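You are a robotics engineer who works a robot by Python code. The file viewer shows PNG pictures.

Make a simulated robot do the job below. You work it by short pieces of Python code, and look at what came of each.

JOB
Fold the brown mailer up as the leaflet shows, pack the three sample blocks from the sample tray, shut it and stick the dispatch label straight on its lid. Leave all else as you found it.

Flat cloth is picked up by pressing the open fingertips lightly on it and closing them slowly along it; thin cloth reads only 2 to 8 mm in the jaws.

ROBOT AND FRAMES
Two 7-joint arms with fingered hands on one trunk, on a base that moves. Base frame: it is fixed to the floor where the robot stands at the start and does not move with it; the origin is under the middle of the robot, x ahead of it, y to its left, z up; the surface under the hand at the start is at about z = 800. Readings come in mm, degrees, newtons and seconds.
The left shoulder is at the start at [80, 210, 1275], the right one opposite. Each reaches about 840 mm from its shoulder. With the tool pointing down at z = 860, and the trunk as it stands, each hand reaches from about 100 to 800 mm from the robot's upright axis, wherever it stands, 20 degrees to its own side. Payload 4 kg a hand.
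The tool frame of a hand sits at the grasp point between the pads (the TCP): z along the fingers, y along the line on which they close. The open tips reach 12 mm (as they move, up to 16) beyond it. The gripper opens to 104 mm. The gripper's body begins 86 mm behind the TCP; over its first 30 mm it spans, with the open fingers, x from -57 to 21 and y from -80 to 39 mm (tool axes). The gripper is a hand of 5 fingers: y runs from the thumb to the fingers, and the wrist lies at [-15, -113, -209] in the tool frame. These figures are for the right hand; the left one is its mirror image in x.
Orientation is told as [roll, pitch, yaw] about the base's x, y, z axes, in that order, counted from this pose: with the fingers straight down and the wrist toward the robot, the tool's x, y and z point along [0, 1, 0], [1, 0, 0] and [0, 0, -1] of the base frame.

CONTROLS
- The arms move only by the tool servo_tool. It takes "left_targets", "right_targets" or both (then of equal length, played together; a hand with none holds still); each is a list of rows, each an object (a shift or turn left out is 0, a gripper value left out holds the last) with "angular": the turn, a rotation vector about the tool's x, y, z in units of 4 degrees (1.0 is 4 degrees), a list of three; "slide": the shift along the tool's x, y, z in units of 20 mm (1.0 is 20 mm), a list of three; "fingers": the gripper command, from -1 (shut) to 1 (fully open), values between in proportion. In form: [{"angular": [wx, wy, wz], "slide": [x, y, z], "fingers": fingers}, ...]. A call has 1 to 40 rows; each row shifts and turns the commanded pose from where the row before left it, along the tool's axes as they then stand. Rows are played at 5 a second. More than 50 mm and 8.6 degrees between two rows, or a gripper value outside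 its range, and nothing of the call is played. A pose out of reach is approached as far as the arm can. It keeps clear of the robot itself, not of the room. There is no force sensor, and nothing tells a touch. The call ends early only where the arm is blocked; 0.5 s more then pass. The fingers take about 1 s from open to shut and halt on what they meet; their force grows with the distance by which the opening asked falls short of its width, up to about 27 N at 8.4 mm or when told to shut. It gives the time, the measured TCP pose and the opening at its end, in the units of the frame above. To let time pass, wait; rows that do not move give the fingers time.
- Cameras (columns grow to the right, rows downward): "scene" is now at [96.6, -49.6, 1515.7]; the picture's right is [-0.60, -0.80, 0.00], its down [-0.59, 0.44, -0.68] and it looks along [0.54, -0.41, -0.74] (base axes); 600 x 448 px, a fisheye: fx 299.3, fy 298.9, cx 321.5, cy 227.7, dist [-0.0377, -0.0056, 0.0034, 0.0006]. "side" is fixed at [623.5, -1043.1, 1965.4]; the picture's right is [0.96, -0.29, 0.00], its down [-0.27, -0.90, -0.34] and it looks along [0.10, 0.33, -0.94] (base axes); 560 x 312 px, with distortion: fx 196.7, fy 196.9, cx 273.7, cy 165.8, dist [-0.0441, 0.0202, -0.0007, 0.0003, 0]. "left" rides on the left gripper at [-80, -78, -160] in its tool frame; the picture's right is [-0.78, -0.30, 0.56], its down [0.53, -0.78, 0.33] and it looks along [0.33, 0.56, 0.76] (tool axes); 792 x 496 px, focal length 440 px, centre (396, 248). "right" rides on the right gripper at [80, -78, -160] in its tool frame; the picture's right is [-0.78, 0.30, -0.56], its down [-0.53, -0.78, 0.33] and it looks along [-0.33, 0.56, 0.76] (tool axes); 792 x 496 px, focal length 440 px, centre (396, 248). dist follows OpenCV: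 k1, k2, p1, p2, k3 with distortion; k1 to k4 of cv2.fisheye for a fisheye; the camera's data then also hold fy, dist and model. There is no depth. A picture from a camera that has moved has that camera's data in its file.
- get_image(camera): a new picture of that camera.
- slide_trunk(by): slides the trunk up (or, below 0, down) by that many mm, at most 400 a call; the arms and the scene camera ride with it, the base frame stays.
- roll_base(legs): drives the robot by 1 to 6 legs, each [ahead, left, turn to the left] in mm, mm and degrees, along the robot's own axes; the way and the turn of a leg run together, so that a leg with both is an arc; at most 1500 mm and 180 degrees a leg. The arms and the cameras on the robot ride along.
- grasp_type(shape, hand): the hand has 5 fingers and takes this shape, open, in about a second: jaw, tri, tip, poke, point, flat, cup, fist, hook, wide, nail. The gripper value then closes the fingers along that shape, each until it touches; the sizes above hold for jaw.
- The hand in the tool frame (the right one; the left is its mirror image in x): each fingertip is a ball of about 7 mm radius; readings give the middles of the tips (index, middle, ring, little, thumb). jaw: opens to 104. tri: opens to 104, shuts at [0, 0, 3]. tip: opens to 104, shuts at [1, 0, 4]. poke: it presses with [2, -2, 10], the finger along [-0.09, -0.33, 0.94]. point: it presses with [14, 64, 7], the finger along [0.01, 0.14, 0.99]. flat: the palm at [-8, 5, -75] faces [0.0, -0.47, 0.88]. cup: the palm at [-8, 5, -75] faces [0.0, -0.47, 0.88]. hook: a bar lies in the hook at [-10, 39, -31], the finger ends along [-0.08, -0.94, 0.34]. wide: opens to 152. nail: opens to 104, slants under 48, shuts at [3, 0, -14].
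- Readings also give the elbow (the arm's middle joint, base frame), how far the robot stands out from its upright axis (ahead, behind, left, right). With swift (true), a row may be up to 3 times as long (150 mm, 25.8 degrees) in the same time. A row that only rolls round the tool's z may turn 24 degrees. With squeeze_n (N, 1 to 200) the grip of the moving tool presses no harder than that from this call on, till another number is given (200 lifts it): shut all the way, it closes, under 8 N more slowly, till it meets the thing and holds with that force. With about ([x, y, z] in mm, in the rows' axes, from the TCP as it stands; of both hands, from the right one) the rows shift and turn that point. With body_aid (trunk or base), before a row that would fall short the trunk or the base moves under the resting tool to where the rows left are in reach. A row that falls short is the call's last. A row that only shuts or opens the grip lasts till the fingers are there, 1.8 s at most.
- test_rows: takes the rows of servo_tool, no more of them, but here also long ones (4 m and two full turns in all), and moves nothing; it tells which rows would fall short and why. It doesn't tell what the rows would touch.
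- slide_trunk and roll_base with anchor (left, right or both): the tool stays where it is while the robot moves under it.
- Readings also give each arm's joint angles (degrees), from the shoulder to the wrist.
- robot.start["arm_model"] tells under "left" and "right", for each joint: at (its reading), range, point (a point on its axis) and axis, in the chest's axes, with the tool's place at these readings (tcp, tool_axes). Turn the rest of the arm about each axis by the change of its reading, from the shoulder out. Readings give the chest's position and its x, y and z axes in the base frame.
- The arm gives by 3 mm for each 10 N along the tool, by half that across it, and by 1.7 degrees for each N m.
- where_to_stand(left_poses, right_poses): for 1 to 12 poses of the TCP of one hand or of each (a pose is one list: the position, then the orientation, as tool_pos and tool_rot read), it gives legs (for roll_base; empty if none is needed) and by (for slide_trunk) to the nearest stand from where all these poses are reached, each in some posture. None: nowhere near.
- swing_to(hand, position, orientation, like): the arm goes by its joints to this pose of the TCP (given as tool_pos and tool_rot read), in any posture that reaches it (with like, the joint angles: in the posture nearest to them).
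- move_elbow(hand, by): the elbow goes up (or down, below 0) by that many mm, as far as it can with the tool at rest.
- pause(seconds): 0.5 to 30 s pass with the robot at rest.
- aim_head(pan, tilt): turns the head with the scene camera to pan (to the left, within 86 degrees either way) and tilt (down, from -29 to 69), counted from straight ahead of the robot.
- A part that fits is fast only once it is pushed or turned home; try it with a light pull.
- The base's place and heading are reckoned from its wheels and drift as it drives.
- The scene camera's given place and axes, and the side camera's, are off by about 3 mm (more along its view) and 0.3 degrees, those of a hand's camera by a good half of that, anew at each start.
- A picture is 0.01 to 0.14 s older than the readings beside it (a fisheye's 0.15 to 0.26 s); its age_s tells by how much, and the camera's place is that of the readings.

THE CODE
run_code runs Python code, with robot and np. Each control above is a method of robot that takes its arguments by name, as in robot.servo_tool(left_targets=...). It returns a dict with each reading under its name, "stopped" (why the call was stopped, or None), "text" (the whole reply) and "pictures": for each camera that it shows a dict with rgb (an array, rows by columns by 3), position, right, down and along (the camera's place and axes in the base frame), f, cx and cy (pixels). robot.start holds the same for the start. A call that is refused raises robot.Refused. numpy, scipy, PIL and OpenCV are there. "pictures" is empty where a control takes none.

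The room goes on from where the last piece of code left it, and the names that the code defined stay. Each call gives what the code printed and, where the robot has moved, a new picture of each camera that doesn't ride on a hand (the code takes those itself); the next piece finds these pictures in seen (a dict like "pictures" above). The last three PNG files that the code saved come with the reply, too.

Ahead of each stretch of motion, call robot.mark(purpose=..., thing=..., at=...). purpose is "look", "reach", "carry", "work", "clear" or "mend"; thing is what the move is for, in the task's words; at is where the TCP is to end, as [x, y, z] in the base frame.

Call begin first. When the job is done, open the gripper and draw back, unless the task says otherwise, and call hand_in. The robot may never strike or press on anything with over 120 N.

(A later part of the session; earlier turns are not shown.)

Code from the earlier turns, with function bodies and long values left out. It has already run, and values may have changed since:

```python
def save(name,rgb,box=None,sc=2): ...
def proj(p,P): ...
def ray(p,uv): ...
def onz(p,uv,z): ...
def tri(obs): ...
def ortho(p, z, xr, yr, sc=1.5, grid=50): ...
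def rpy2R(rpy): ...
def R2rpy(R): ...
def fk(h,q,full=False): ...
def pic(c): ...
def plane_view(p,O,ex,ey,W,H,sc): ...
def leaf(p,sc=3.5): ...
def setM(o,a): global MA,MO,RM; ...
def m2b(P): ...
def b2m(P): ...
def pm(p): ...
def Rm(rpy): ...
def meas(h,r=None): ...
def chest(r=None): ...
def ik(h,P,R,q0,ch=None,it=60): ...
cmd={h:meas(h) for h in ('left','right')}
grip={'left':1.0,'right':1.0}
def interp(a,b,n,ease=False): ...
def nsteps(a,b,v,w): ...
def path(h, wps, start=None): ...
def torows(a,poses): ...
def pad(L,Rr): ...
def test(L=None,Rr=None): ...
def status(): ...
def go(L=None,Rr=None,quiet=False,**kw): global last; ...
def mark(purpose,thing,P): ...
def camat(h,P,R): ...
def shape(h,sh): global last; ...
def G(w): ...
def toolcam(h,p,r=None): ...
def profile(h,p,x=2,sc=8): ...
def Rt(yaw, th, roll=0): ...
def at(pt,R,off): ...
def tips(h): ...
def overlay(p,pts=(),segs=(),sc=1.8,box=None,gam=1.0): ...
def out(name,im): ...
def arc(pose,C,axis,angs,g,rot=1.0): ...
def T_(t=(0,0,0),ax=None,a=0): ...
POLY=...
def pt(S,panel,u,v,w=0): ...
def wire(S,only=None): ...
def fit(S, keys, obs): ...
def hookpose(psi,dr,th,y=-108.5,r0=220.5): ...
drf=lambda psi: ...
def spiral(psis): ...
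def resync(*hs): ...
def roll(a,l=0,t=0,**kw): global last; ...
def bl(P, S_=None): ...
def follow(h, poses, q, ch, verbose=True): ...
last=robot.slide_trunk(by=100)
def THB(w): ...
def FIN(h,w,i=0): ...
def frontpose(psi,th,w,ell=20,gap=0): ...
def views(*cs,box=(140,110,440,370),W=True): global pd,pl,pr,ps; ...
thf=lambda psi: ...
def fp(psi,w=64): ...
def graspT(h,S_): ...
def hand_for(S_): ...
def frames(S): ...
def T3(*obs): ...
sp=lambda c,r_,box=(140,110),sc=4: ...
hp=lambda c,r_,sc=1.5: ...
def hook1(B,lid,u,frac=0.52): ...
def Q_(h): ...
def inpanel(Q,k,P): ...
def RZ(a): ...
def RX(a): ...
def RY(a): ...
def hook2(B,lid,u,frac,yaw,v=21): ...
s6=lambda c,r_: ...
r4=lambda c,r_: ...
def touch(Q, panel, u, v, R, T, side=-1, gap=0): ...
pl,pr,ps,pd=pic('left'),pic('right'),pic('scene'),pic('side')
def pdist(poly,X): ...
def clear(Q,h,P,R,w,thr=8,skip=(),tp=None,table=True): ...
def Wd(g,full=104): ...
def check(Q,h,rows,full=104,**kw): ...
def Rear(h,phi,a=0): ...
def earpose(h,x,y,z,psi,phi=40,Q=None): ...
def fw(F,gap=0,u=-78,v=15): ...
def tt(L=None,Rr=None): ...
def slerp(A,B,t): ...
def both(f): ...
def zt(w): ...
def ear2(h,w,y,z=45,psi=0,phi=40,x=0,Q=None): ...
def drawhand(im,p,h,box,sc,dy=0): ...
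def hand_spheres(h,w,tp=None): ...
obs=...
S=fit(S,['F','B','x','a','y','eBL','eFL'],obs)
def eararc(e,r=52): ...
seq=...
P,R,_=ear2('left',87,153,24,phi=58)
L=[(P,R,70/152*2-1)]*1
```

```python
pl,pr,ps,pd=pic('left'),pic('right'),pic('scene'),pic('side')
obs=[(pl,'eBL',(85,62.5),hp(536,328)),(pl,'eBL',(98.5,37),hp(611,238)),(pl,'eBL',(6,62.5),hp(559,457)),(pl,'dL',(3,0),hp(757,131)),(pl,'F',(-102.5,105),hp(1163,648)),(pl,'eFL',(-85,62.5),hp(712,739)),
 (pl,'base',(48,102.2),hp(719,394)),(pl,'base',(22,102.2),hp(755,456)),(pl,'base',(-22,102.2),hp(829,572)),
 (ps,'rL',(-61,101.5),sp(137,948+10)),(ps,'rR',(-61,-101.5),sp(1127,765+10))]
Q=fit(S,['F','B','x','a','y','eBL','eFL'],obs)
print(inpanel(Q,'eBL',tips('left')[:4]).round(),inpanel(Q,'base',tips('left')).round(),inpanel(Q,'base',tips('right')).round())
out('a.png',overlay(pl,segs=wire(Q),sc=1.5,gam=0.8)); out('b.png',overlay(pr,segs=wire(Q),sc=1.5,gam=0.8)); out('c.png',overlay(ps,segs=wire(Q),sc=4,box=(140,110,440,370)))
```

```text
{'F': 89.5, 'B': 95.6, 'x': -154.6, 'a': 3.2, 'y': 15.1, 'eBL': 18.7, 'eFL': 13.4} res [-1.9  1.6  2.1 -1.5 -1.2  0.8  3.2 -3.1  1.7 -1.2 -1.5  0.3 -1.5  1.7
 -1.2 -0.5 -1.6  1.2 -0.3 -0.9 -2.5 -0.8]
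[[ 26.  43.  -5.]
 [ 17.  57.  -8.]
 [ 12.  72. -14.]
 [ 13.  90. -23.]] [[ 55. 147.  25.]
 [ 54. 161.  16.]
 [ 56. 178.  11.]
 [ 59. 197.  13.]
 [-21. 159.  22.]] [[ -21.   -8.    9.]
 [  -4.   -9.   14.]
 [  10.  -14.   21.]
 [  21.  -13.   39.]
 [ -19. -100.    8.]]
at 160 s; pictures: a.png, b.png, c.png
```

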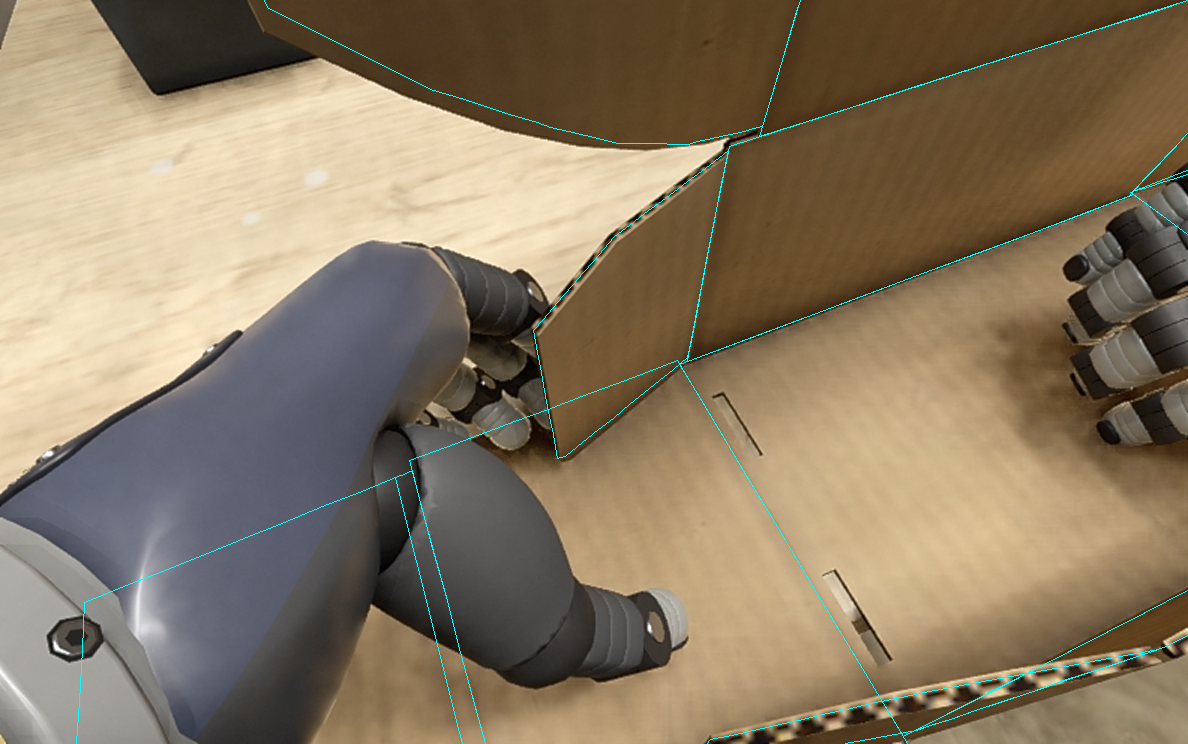

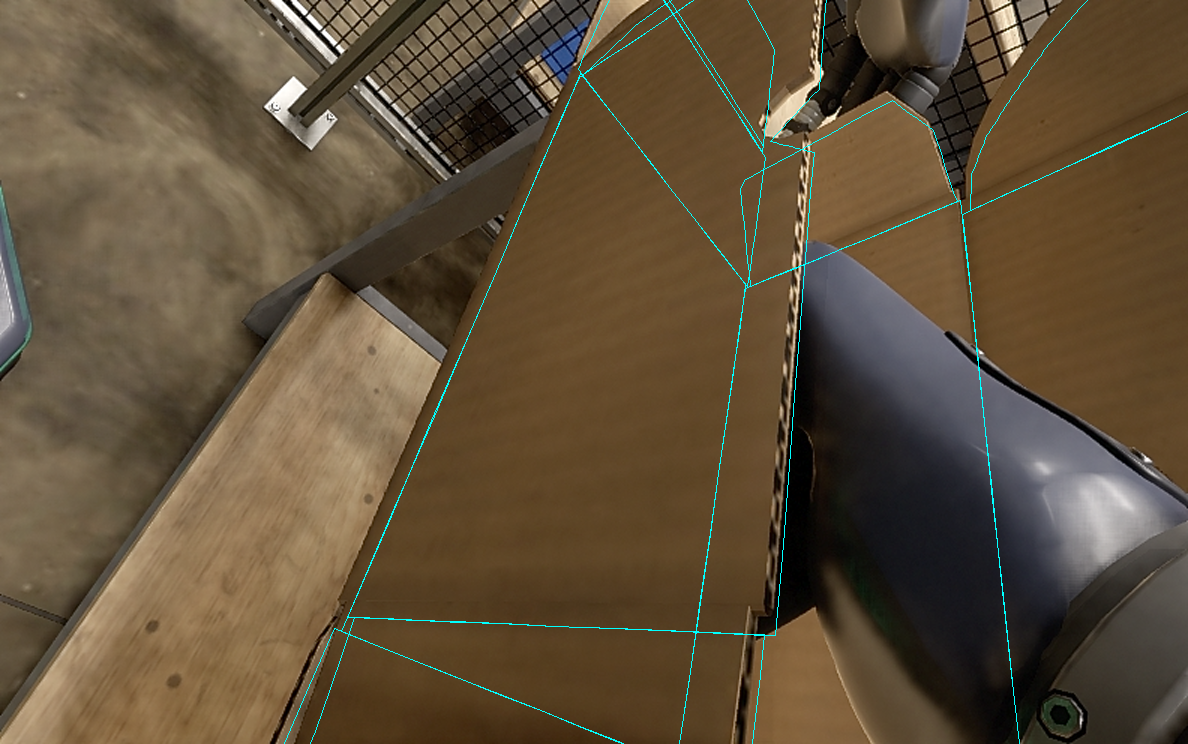

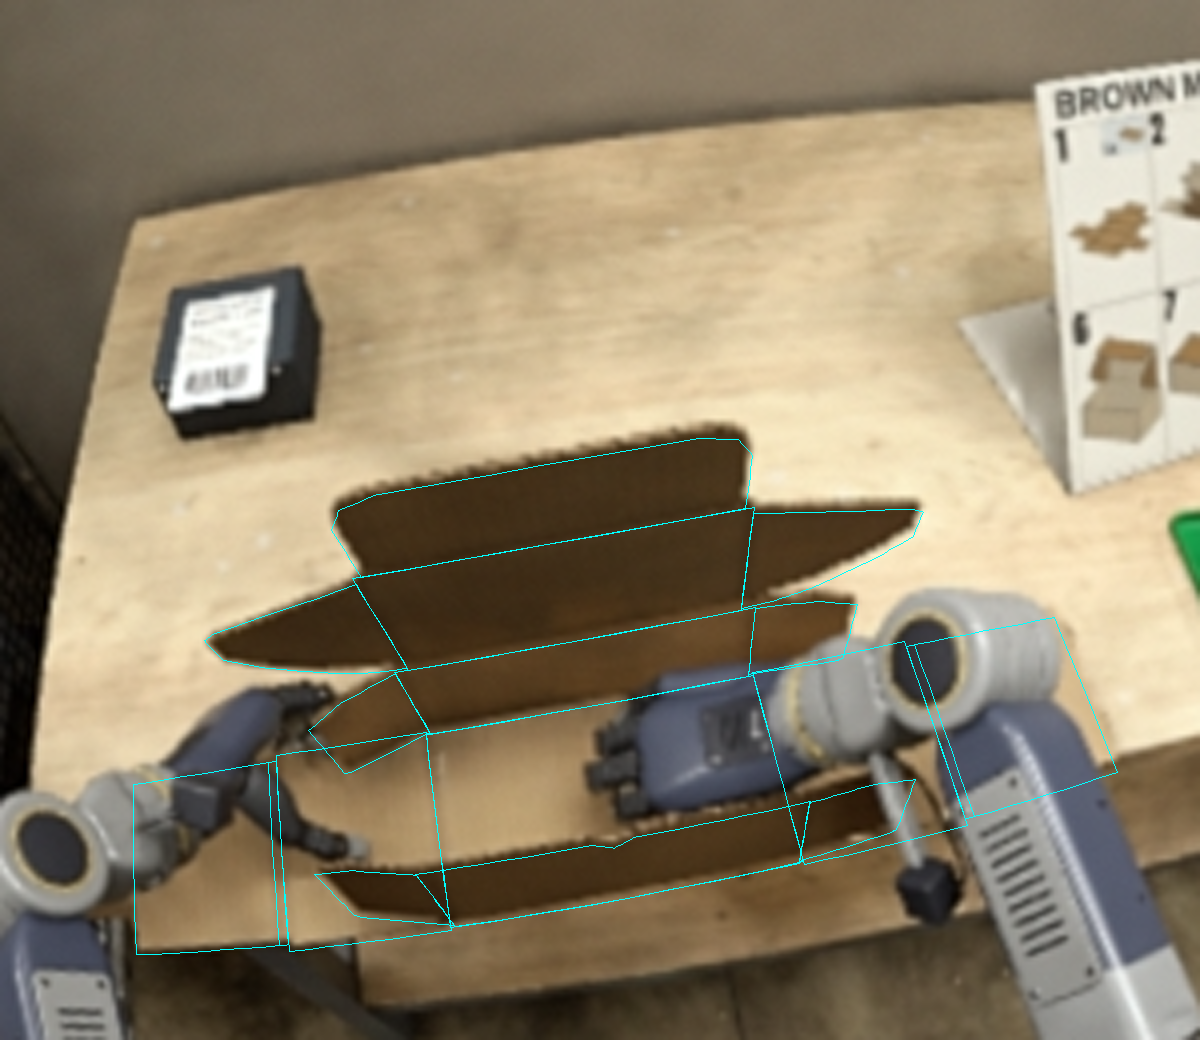

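```python
S=Q; S['eFL']=10
OFF={'left':np.array([-2,2.4,1.]),'right':np.array([0.2,0.5,1.])}
def tipat(h,P,tool,phi=58,psi=0,Q=None,g=None):
    Q=Q or S; sg=1 if h=='left' else -1
    R=Rear(h,phi,Q['a']-sg*psi); return at(bl([P[0],sg*P[1],P[2]],Q)-OFF[h],R,tool),R,(grip[h] if g is None else g)
def eartip(e,r,front):
    e=np.radians(e); x=66.5-r*np.sin(e)+8*np.cos(e); return (-x if front else x),105+r*np.cos(e)+8*np.sin(e)
IX=np.array([-5.7,39,4.])
pts=[(58,157,24)]+[(*eartip(e,r,False),h_) for e,r,h_ in [(27,54,24),(40,53,26),(55,49,27),(72,43,27),(90,38,26)]]+[(28.5,99,25),(28.5,87,25),(28.5,87,25),(28.5,108,26),(30,135,28)]
L=[tipat('left',p,IX) for p in pts]
print(np.round(pts)); check(dict(S,eBL=128,B=90),'left',L,full=152,thr=3,skip=('sL','base'))
mark('work','left back corner flap',L[7][0])
go(L); print(last['left_fingertips'])
S.update(eBL=86,B=90)
views('left','right','scene')
```

```text
[[ 58. 157.  24.]
 [ 49. 157.  24.]
 [ 39. 151.  26.]
 [ 31. 140.  27.]
 [ 28. 126.  27.]
 [ 28. 113.  26.]
 [ 28.  99.  25.]
 [ 28.  87.  25.]
 [ 28.  87.  25.]
 [ 28. 108.  26.]
 [ 30. 135.  28.]]
l 3 [-169  159  828] 60 {'eFL': ('thumb', 3)}
l 4 [-171  145  828] 60 {'eFL': ('thumb', 2)}
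l 7 [-168  106  826] 60 {'eBL': ('index', -1)}
l 8 [-168  106  826] 60 {'eBL': ('index', -1)}
l 10 [-170  154  829] 60 {'eFL': ('thumb', 3)}
left pos [-171.6  157.2  831.5] rpy [-32.1  -0.2   2.9] err [-2.1  3.2  2.1] [-0.1 -0.2 -0.3] w 61.3 wide q [-25 -22  30 109  44 -53  -2]
right pos [-170.4  -39.5  814.4] rpy [-15.4  -2.1  89.4] err [0.1 1.9 5.4] [ 0.6 -0.4  0.1] w 79.4 wide q [ 25  -4 -34 101  35 -78 -87]
[[-6.2, 38.2, 3.8], [10.9, 37.2, 4.1], [27.7, 37.5, 0.0], [43.6, 38.6, -12.1], [0.0, -37.5, 3.3]]
at 163 s; pictures: scene, side, a.png, b.png, c.png
```

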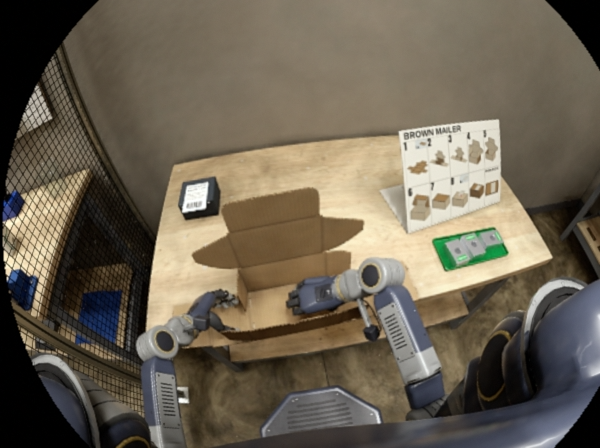

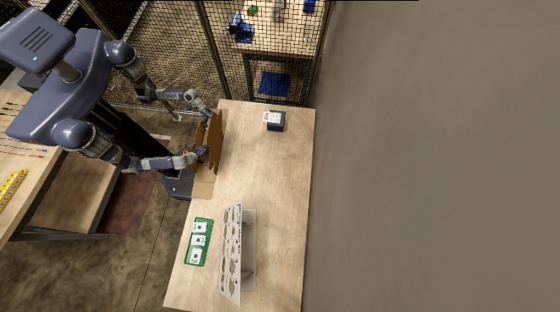

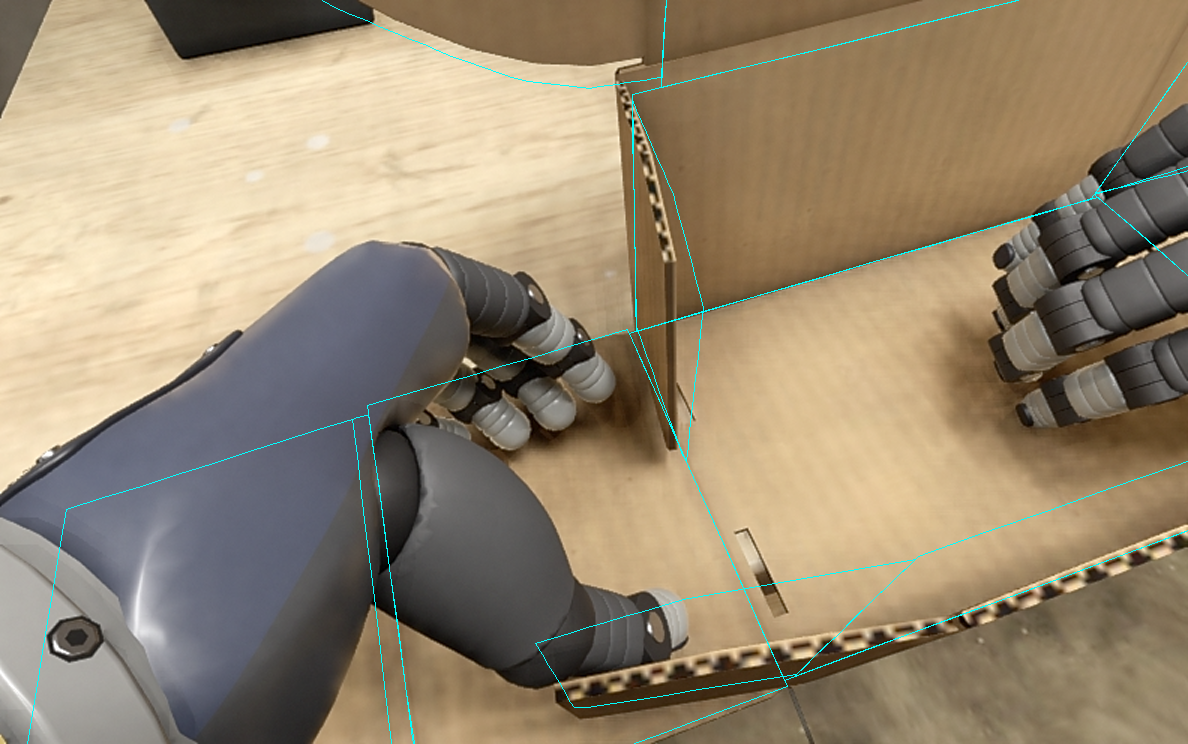

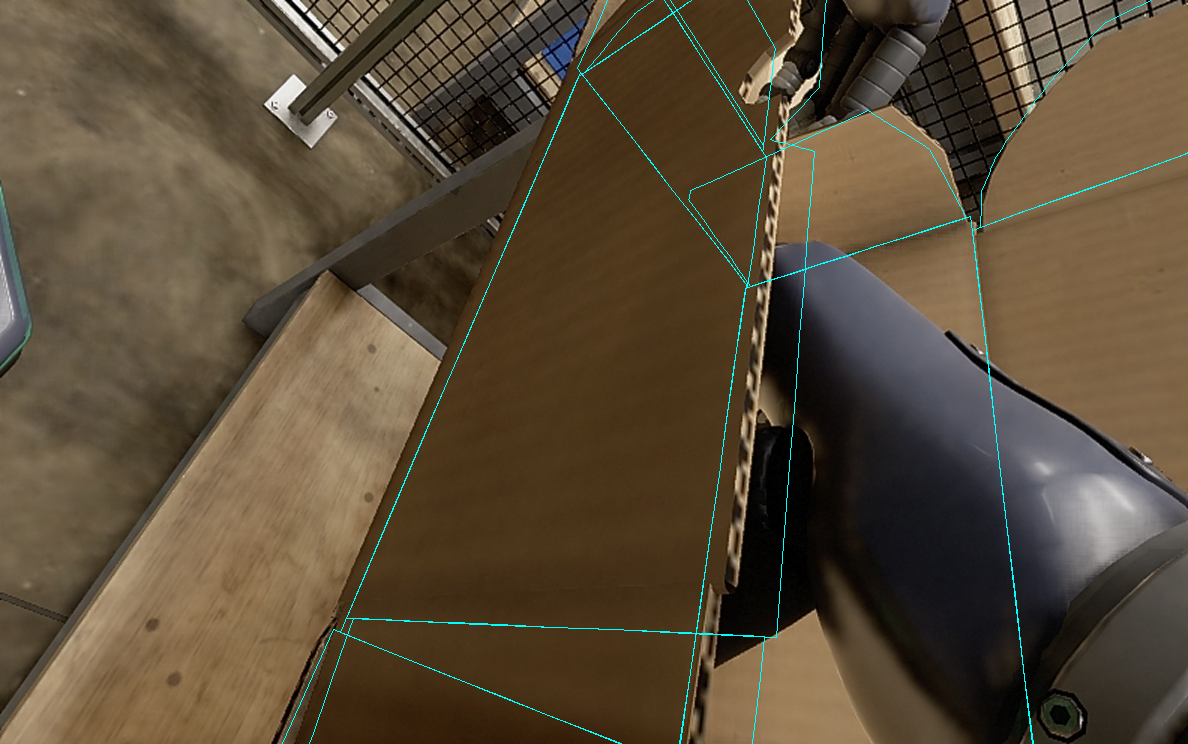

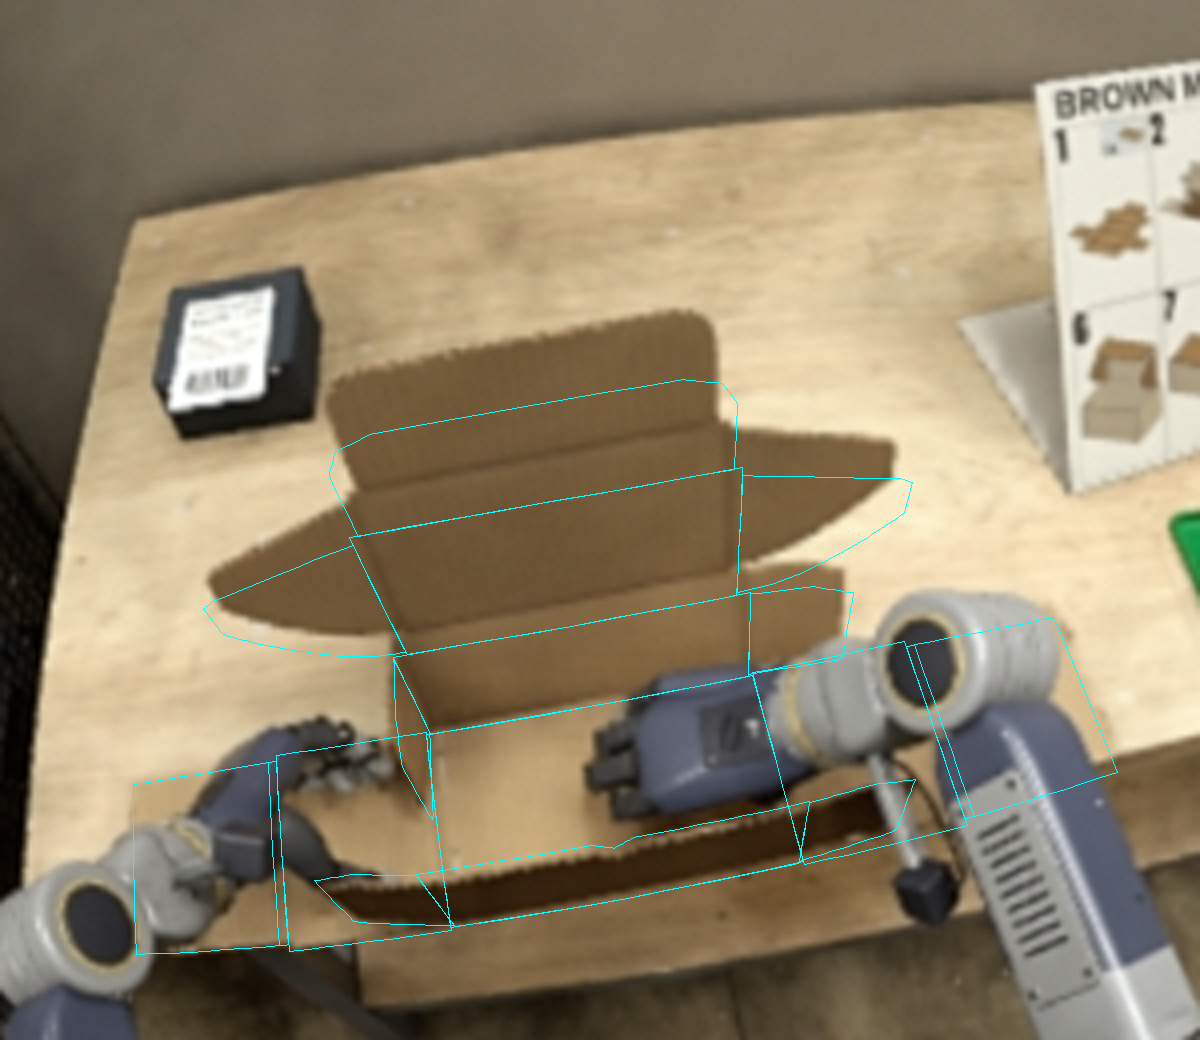

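```python
obs=[(pl,'eBL',(85,62.5),hp(672,262)),(pl,'eBL',(98.5,37),hp(650,158)),(pl,'eBL',(6,62.5),hp(674,446)),(pl,'dL',(3,0),hp(641,60)),(pl,'F',(-102.5,105),hp(962,618)),(pl,'eFL',(-85,62.5),hp(558,693)),(pl,'eFL',(-98.5,37),hp(730,660)),
 (pl,'base',(22,102.2),hp(690,421)),(pl,'base',(-22,102.2),hp(741,531)),(pl,'base',(-48,102.2),hp(779,614)),(pr,'F',(-102.5,-105),hp(731,587)),(pr,'F',(-102.5,-11),hp(782,100)),
 (ps,'rL',(-61,101.5),sp(137,948+10)),(ps,'rR',(-61,-101.5),sp(1127,765+10)),(ps,'lid',(130.5,-96.7),sp(722,421+10))]
Q=fit(S,['F','B','x','a','y','eBL','eFL','lid'],obs)
print(inpanel(Q,'base',tips('left')).round(),clear(Q,'left',*meas('left'),60,tp=last['left_fingertips']))
out('a.png',overlay(pl,segs=wire(Q),sc=1.5,gam=0.8))
```

```text
{'F': 84.0, 'B': 82.9, 'x': -156.4, 'a': 2.9, 'y': 14.3, 'eBL': 81.5, 'eFL': 10.3, 'lid': 4.0} res [  0.2  -0.4  -0.8  -2.2   0.6   4.    6.   -2.   -0.2   5.5  -5.1   0.3
 -12.9   2.7  -1.    0.8  -0.6   2.1  -1.6  -0.4  -7.4  10.8   1.6   4.7
  -0.2  -0.9  -1.9   0.4   2.6  -1. ]
[[ 30. 136.  30.]
 [ 29. 151.  20.]
 [ 30. 167.  15.]
 [ 31. 187.  17.]
 [-45. 142.  27.]] {'eFL': ('thumb', 5), 'sL': ('ring', 7)}
at 163 s; pictures: a.png
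```

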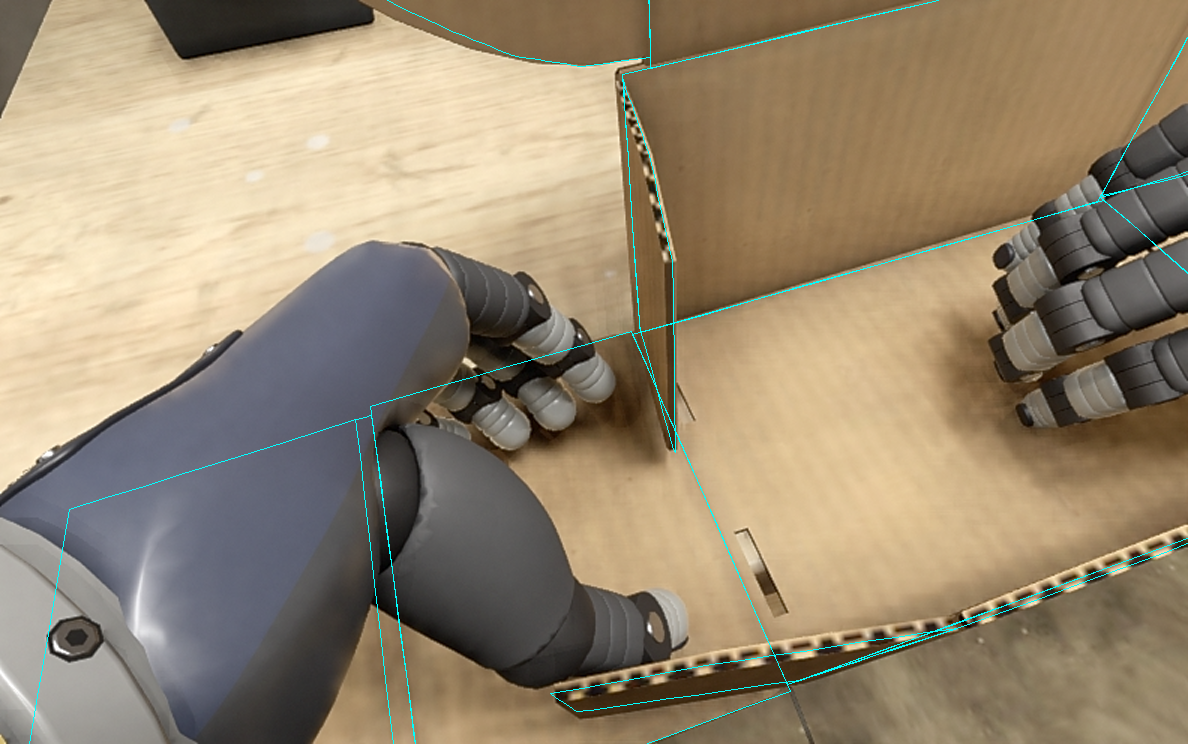

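```python
S=Q
TH=np.array([0,-24.5,3.]); g34=34/152*2-1
P,R=cmd['left']
ap=[tipat('left',(-42,166,27),[0,-37,3.],g=grip['left']),tipat('left',(-42,188,27),[0,-30,3.],g=g34),tipat('left',(-66,190,25),TH,g=g34),tipat('left',(-79,178,23),TH,g=g34),tipat('left',(-78,158,22),TH,g=g34)]
es=[(15,53,0),(28,53,-3),(42,52,-7),(57,49,-11),(73,45,-15),(90,42,-19)]
fo=[tipat('left',(*eartip(e,r,True),22),TH,psi=p,g=g34) for e,r,p in es]+[tipat('left',(x,y,22),TH,psi=p,g=g34) for x,y,p in [(-24.5,98,-22),(-24.5,83,-25),(-24.5,83,-25),(-19,100,-22),(-15,118,-18),(-18,145,-12)]]
check(S,'left',ap,full=152,thr=5,skip=('sL','base','tL','rL'))
for r_,e in zip(fo,[15,28,42,57,73,90,110,127,127,104,88,85]):
    print(e,clear(dict(S,F=89,eFL=e),'left',r_[0]+OFF['left'],r_[1],34,thr=7,skip=('sL','base','tL','rL'),table=False))
print(tt(ap+fo))
```

```text
l 3 [-218  188  827] 34 {'table': ('ring', 5)}
l 4 [-216  169  826] 34 {'table': ('ring', 4)}
15 {'eFL': ('thumb', 0)}
28 {'eFL': ('thumb', 0)}
42 {'eFL': ('thumb', 0)}
57 {'eFL': ('thumb', 0)}
73 {'eFL': ('thumb', 0)}
90 {'eBL': ('index', 4), 'eFL': ('thumb', 0)}
110 {'eBL': ('index', -7), 'eFL': ('thumb', 0)}
127 {'eBL': ('index', -9), 'eFL': ('thumb', -1)}
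127 {'eBL': ('index', -9), 'eFL': ('thumb', -1)}
104 {'eBL': ('index', -6), 'eFL': ('thumb', -1)}
88 {'eFL': ('thumb', 3)}
85 {}
every row is in reach
at 163 s; pictures: scene, side
```

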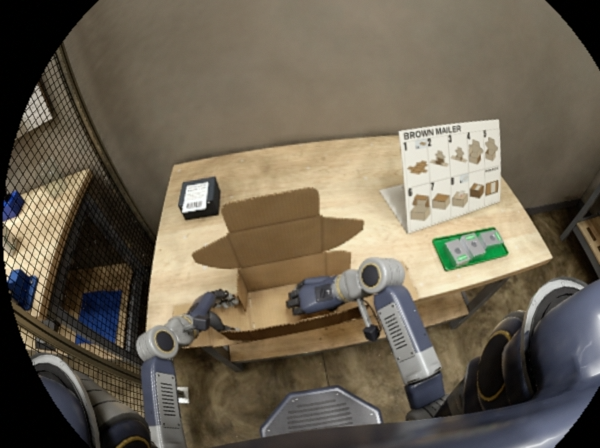

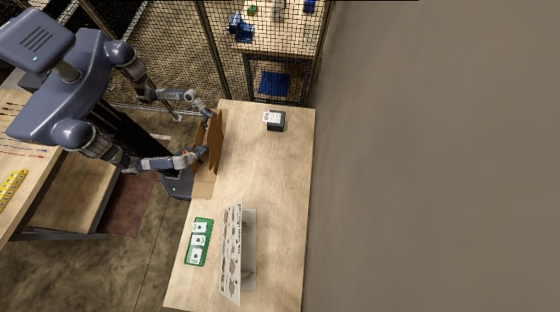

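```python
ap=[(p+[0,0,1.5],r_,g) for p,r_,g in ap]
mark('reach','left front corner flap',ap[-1][0])
go(ap); print(last['left_fingertips'])
views('left','right','scene')
```

```text
left pos [-217.4  170.3  827. ] rpy [-32.1  -0.2   3.1] err [-1.4  1.7 -0. ] [-0.1 -0.2  0.2] w 32.6 wide q [-19 -32  28 112  52 -50  -9]
right pos [-170.5  -39.4  813.3] rpy [-15.4  -2.1  89.4] err [-0.1  2.1  4.3] [ 0.6 -0.4  0.1] w 79.5 wide q [ 25  -4 -34 101  35 -78 -87]
[[-5.9, 23.9, 3.8], [11.0, 23.6, 4.3], [26.7, 25.0, 0.7], [41.7, 27.1, -12.6], [0.3, -24.8, 3.6]]
at 165 s; pictures: scene, side, a.png, b.png, c.png
```

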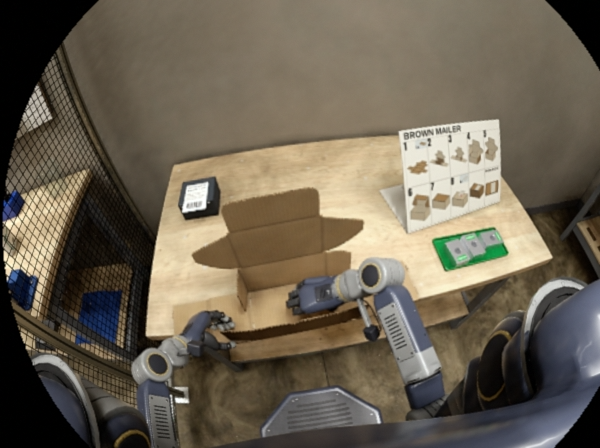

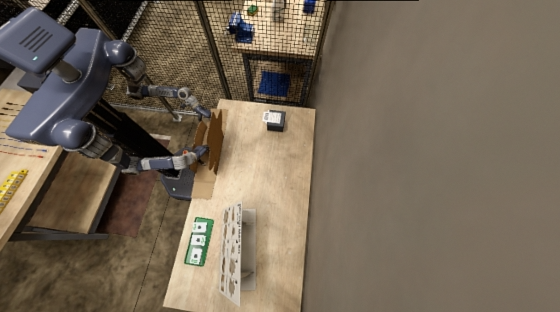

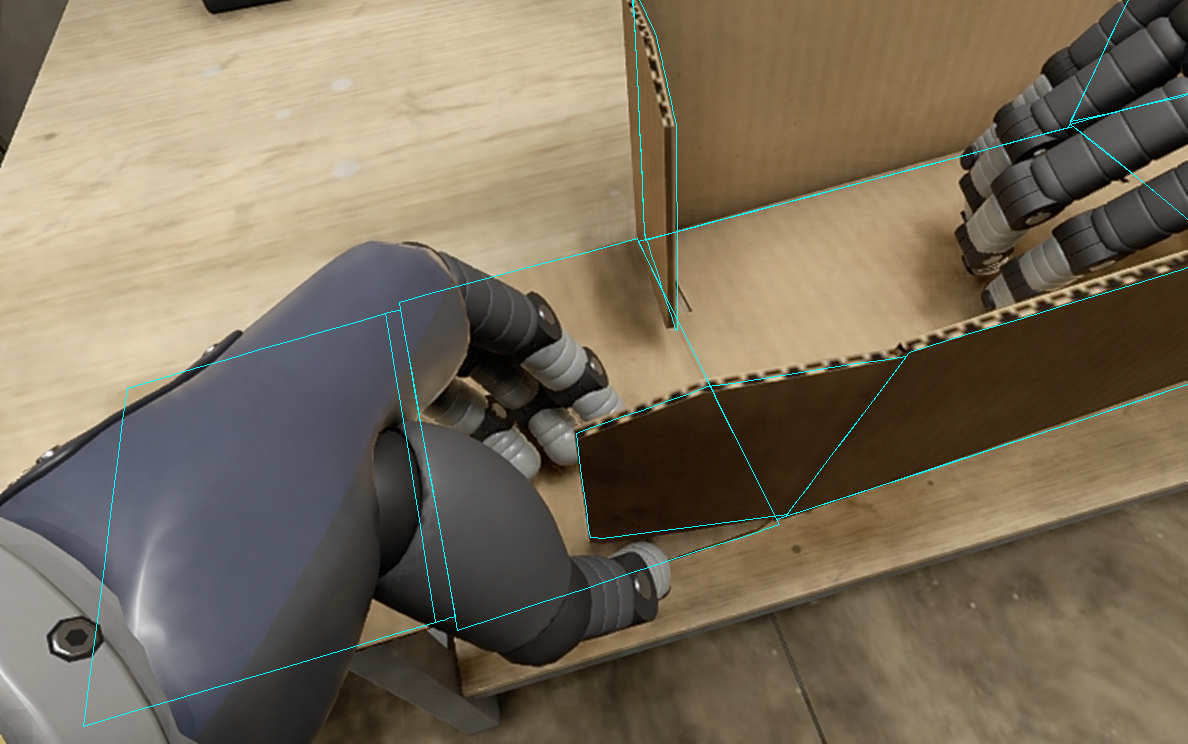

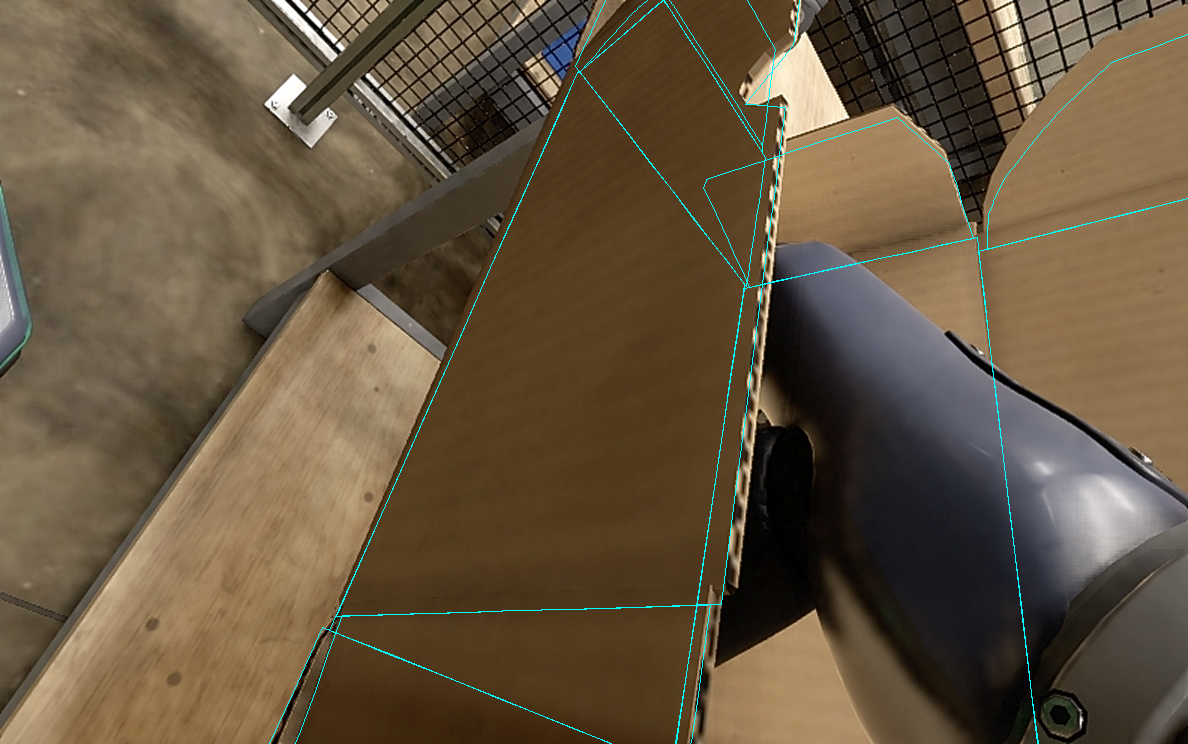

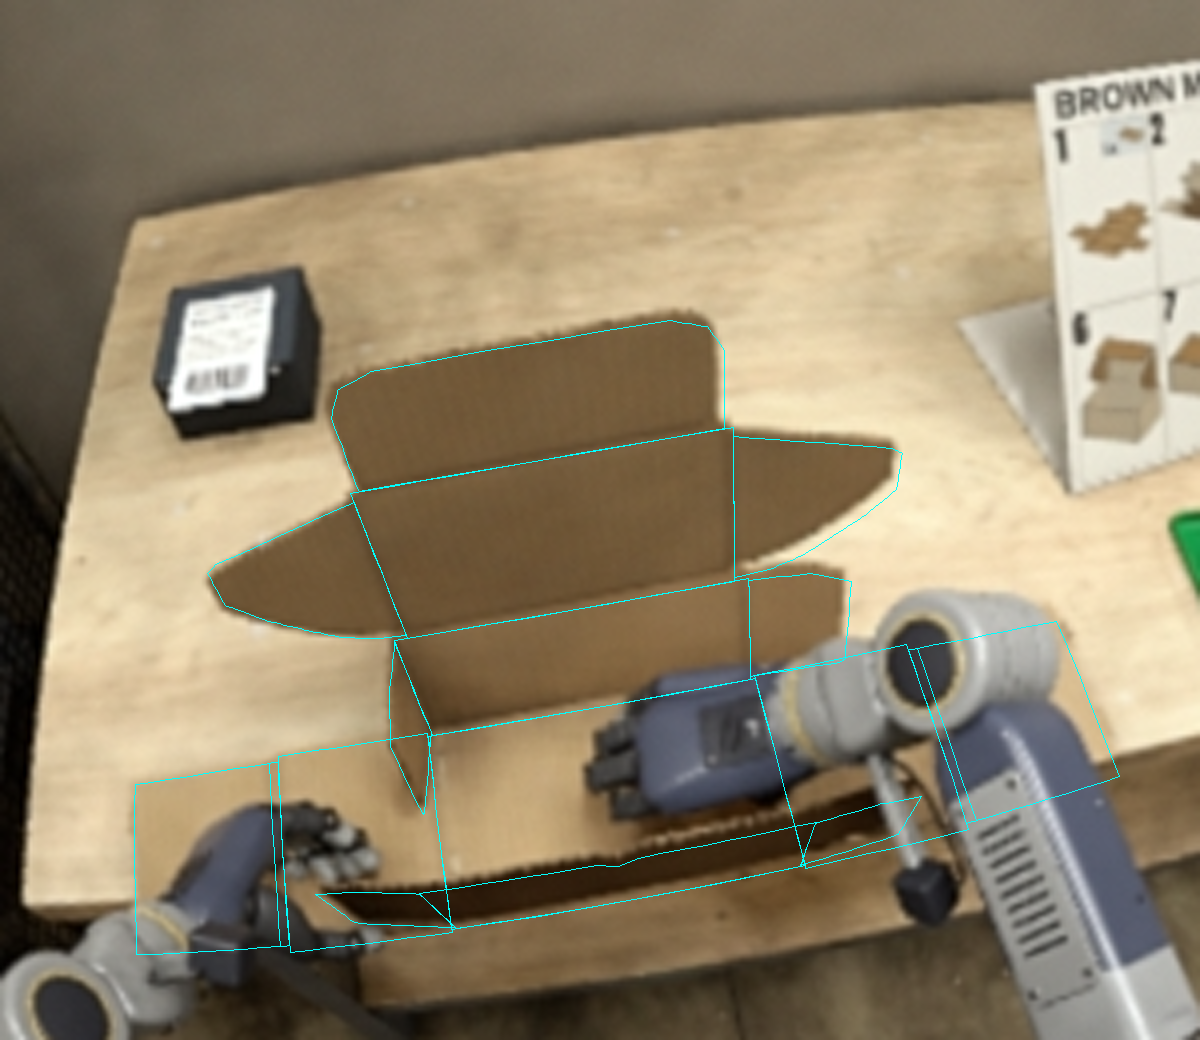

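```python
out('a.png',profile('left',pl,x=-2,sc=7))
box=(150,290,270,380)
im=overlay(ps,sc=10,box=box); out('b.png',drawhand(im.copy(),ps,'left',box,10,-2)); out('c.png',im)
```

```text
at 165 s; pictures: a.png, b.png, c.png
```

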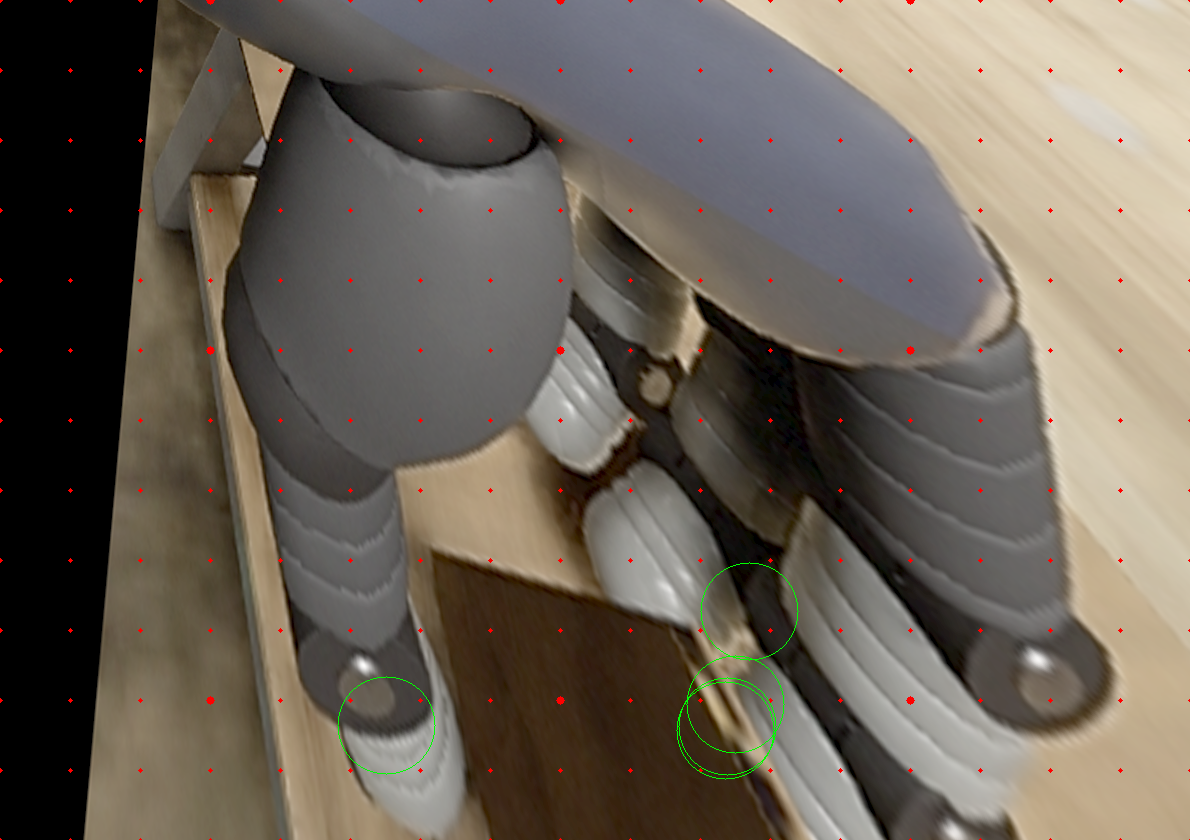

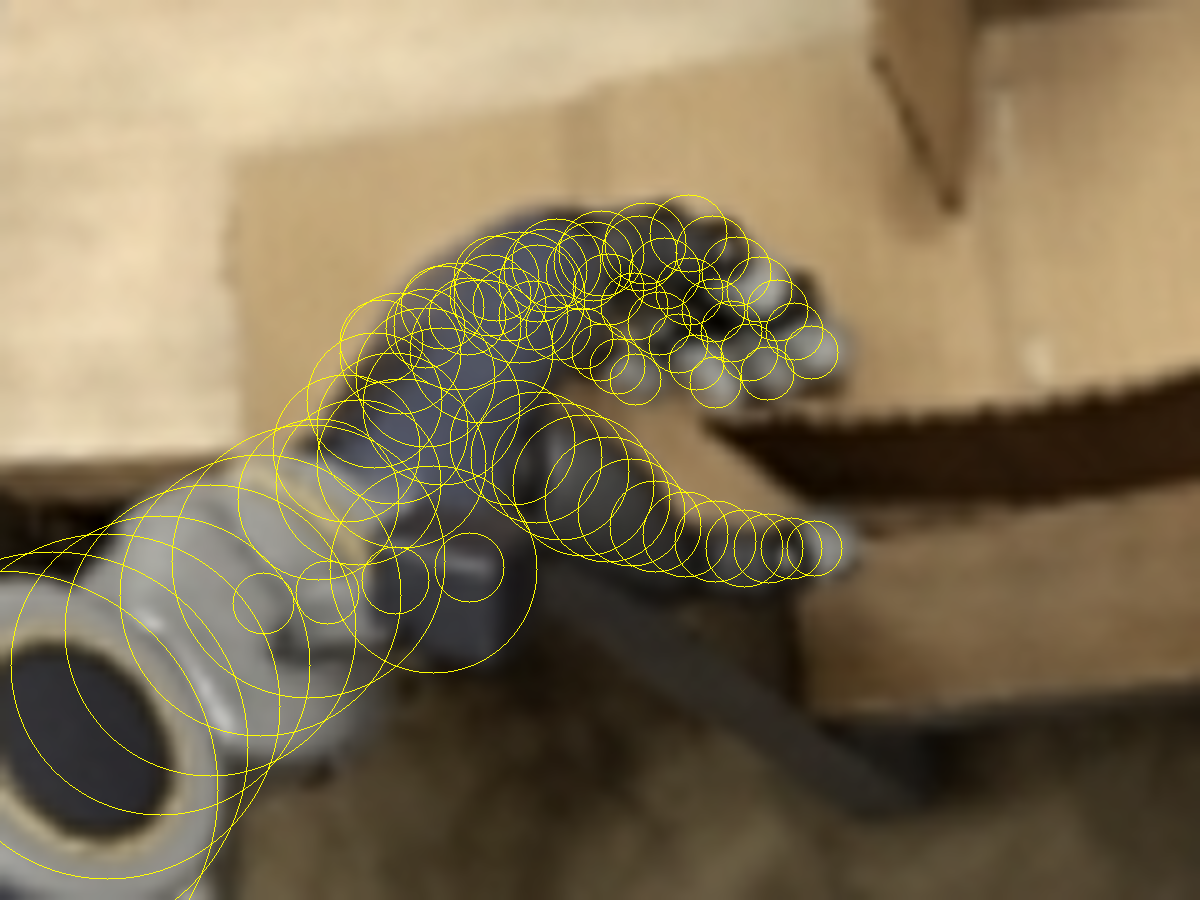

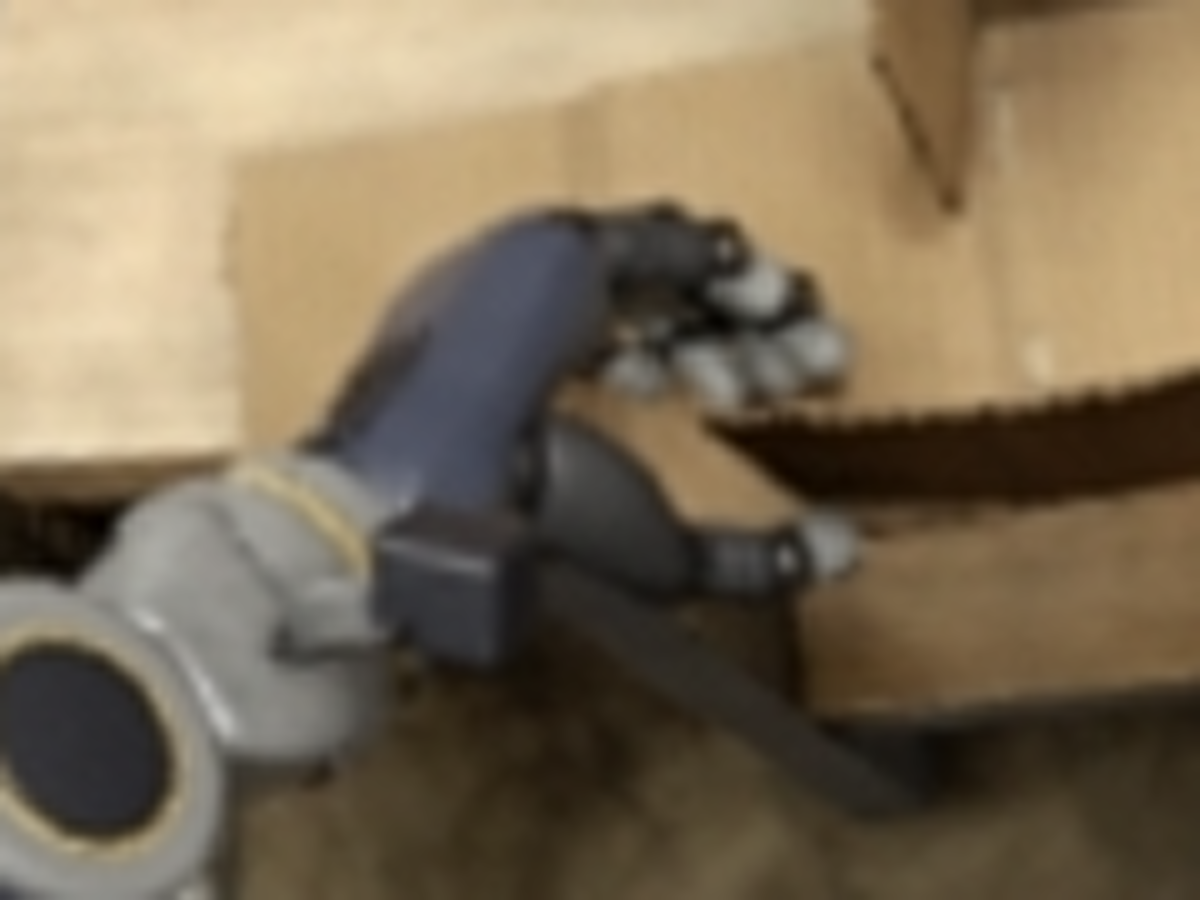

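```python
def hand_spheres(h,w,tp=None):
    m=1 if h=='right' else -1
    if tp is None:
        yf=w/2+7; zf=3.5 if w<=104 else 3.5-(w-104)/48*17.5
        tp=np.array([[6,yf,zf],[-11,yf,zf],[-28,yf+1,zf-3.5],[-43,yf-1-4*(w>104),zf-17-5*(w>104)],[0,-(w/2+7.5),zf-1]])
    else: tp=np.array(tp,float)*[m,1,1]
    o=[];nm=[]
    def chain(ps,rs,n_):
        for (a,b,ra,rb) in zip(ps,ps[1:],rs,rs[1:]):
            for t in np.linspace(0,1,4): o.append(np.r_[np.array(a)*(1-t)+np.array(b)*t,ra*(1-t)+rb*t]); nm.append(n_)
    for i,(mc,n_) in enumerate(zip([(10,29,-74),(-10,31,-76),(-29,29,-79),(-46,23,-86)],['index','middle','ring','little'])):
        mc=np.array(mc,float); d=tp[i]-mc; l=np.linalg.norm(d); d/=l; pp=np.array([0,d[2],-d[1]]); k=0.75 if i==3 else 1
        chain([mc,mc+d*l*.5+pp*18*k,mc+d*l*.78+pp*12*k,tp[i]],[12,10,8.5,7],n_)
    t=tp[4]; b=np.array([3,-22,-88.]); d=t-b; pp=np.array([0,-d[2],d[1]])/np.linalg.norm(d); k=np.clip((-t[1]-83)/-40,0,1)
    chain([t,b+d*.78+pp*4*k,b+d*.5+pp*8*k,b+d*.27+pp*4*k,b],[7,9,12,21,18],'thumb')
    for x in (5,-18,-40):
        chain([(x,20,-84),(x*.7-5,-28,-116)],[17,21],'palm')
    chain([(-15,-50,-132),(-15,-80,-170),(-15,-113,-209)],[32,36,48],'wrist')
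    chain([(10,-70,-160),(80,-78,-160)],[7,7],'stalk'); o.append(np.array([80,-80,-168,20.])); nm.append('camera')
    o=np.array(o); o[:,0]*=m
    return o,nm
es=[(15,53,0),(28,53,-2),(42,52,-5),(57,49,-8),(73,45,-11),(90,42,-14)]
fo=[tipat('left',(*eartip(e,r,True),23.5),TH,psi=p,g=g34) for e,r,p in es]+[tipat('left',(x,y,23.5),TH,psi=p,g=g34) for x,y,p in [(-24.5,98,-16),(-24.5,83,-17),(-24.5,83,-17),(-20,100,-17),(-17,118,-15),(-22,148,-10)]]
for r_,e in zip(fo,[15,28,42,57,73,90,110,127,127,104,88,85]):
    sp_,nm=hand_spheres('left',34); X=r_[0]+OFF['left']+sp_[:,:3]@r_[1].T; Q=dict(S,F=89,eFL=e); d=pdist(POLY['eFL'],inpanel(Q,'eFL',X))-sp_[:,3]-1
    print(e,[round(d[i]) for i in range(len(nm)) if nm[i]=='thumb'][::2],clear(Q,'left',r_[0]+OFF['left'],r_[1],34,thr=7,skip=('sL','base','tL','rL'),table=False))
mark('work','left front corner flap',fo[7][0])
go(fo); print(last['left_fingertips'])
S.update(eFL=85)
views('left','right','scene')
```

```text
15 [0, 2, 3, 7, 9, 7, 7, 17] {'eFL': ('thumb', 0)}
28 [0, 4, 6, 10, 13, 10, 10, 20] {'eFL': ('thumb', 0)}
42 [0, 5, 7, 13, 16, 14, 13, 23] {'eFL': ('thumb', 0)}
57 [0, 6, 8, 15, 18, 17, 16, 26] {'eFL': ('thumb', 0)}
73 [0, 6, 8, 15, 18, 19, 19, 29] {'eFL': ('thumb', 0)}
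90 [0, 5, 7, 13, 16, 17, 18, 29] {'eBL': ('index', 0), 'eFL': ('thumb', 0)}
110 [0, 3, 4, 8, 10, 11, 12, 23] {'eBL': ('index', -7), 'eFL': ('thumb', 0)}
127 [0, 1, 1, 3, 3, 4, 4, 14] {'eBL': ('index', -9), 'eFL': ('thumb', 0)}
127 [0, 1, 1, 3, 3, 4, 4, 14] {'eBL': ('index', -9), 'eFL': ('thumb', 0)}
104 [-1, 2, 4, 8, 10, 12, 12, 23] {'eBL': ('index', -6), 'eFL': ('thumb', -1)}
88 [4, 8, 11, 16, 19, 21, 21, 32] {'eBL': ('index', 7), 'eFL': ('thumb', 4)}
85 [31, 36, 39, 45, 48, 49, 50, 60] {}
left pos [-162.   169.   829.1] rpy [-32.    0.   12.9] err [-1.6  3.4  2.1] [-0.  0. -0.] w 32.2 wide q [-18 -23  23 110  36 -48   9]
right pos [-170.1  -39.5  813.3] rpy [-15.2  -2.   89.4] err [0.3 1.9 4.3] [ 0.5 -0.2  0.2] w 79.6 wide q [ 25  -4 -34 101  35 -78 -87]
[[-5.9, 23.9, 3.8], [11.0, 23.6, 4.3], [26.7, 25.0, 0.7], [41.7, 27.1, -12.6], [0.3, -24.8, 3.6]]
at 167 s; pictures: scene, side, a.png, b.png, c.png
```

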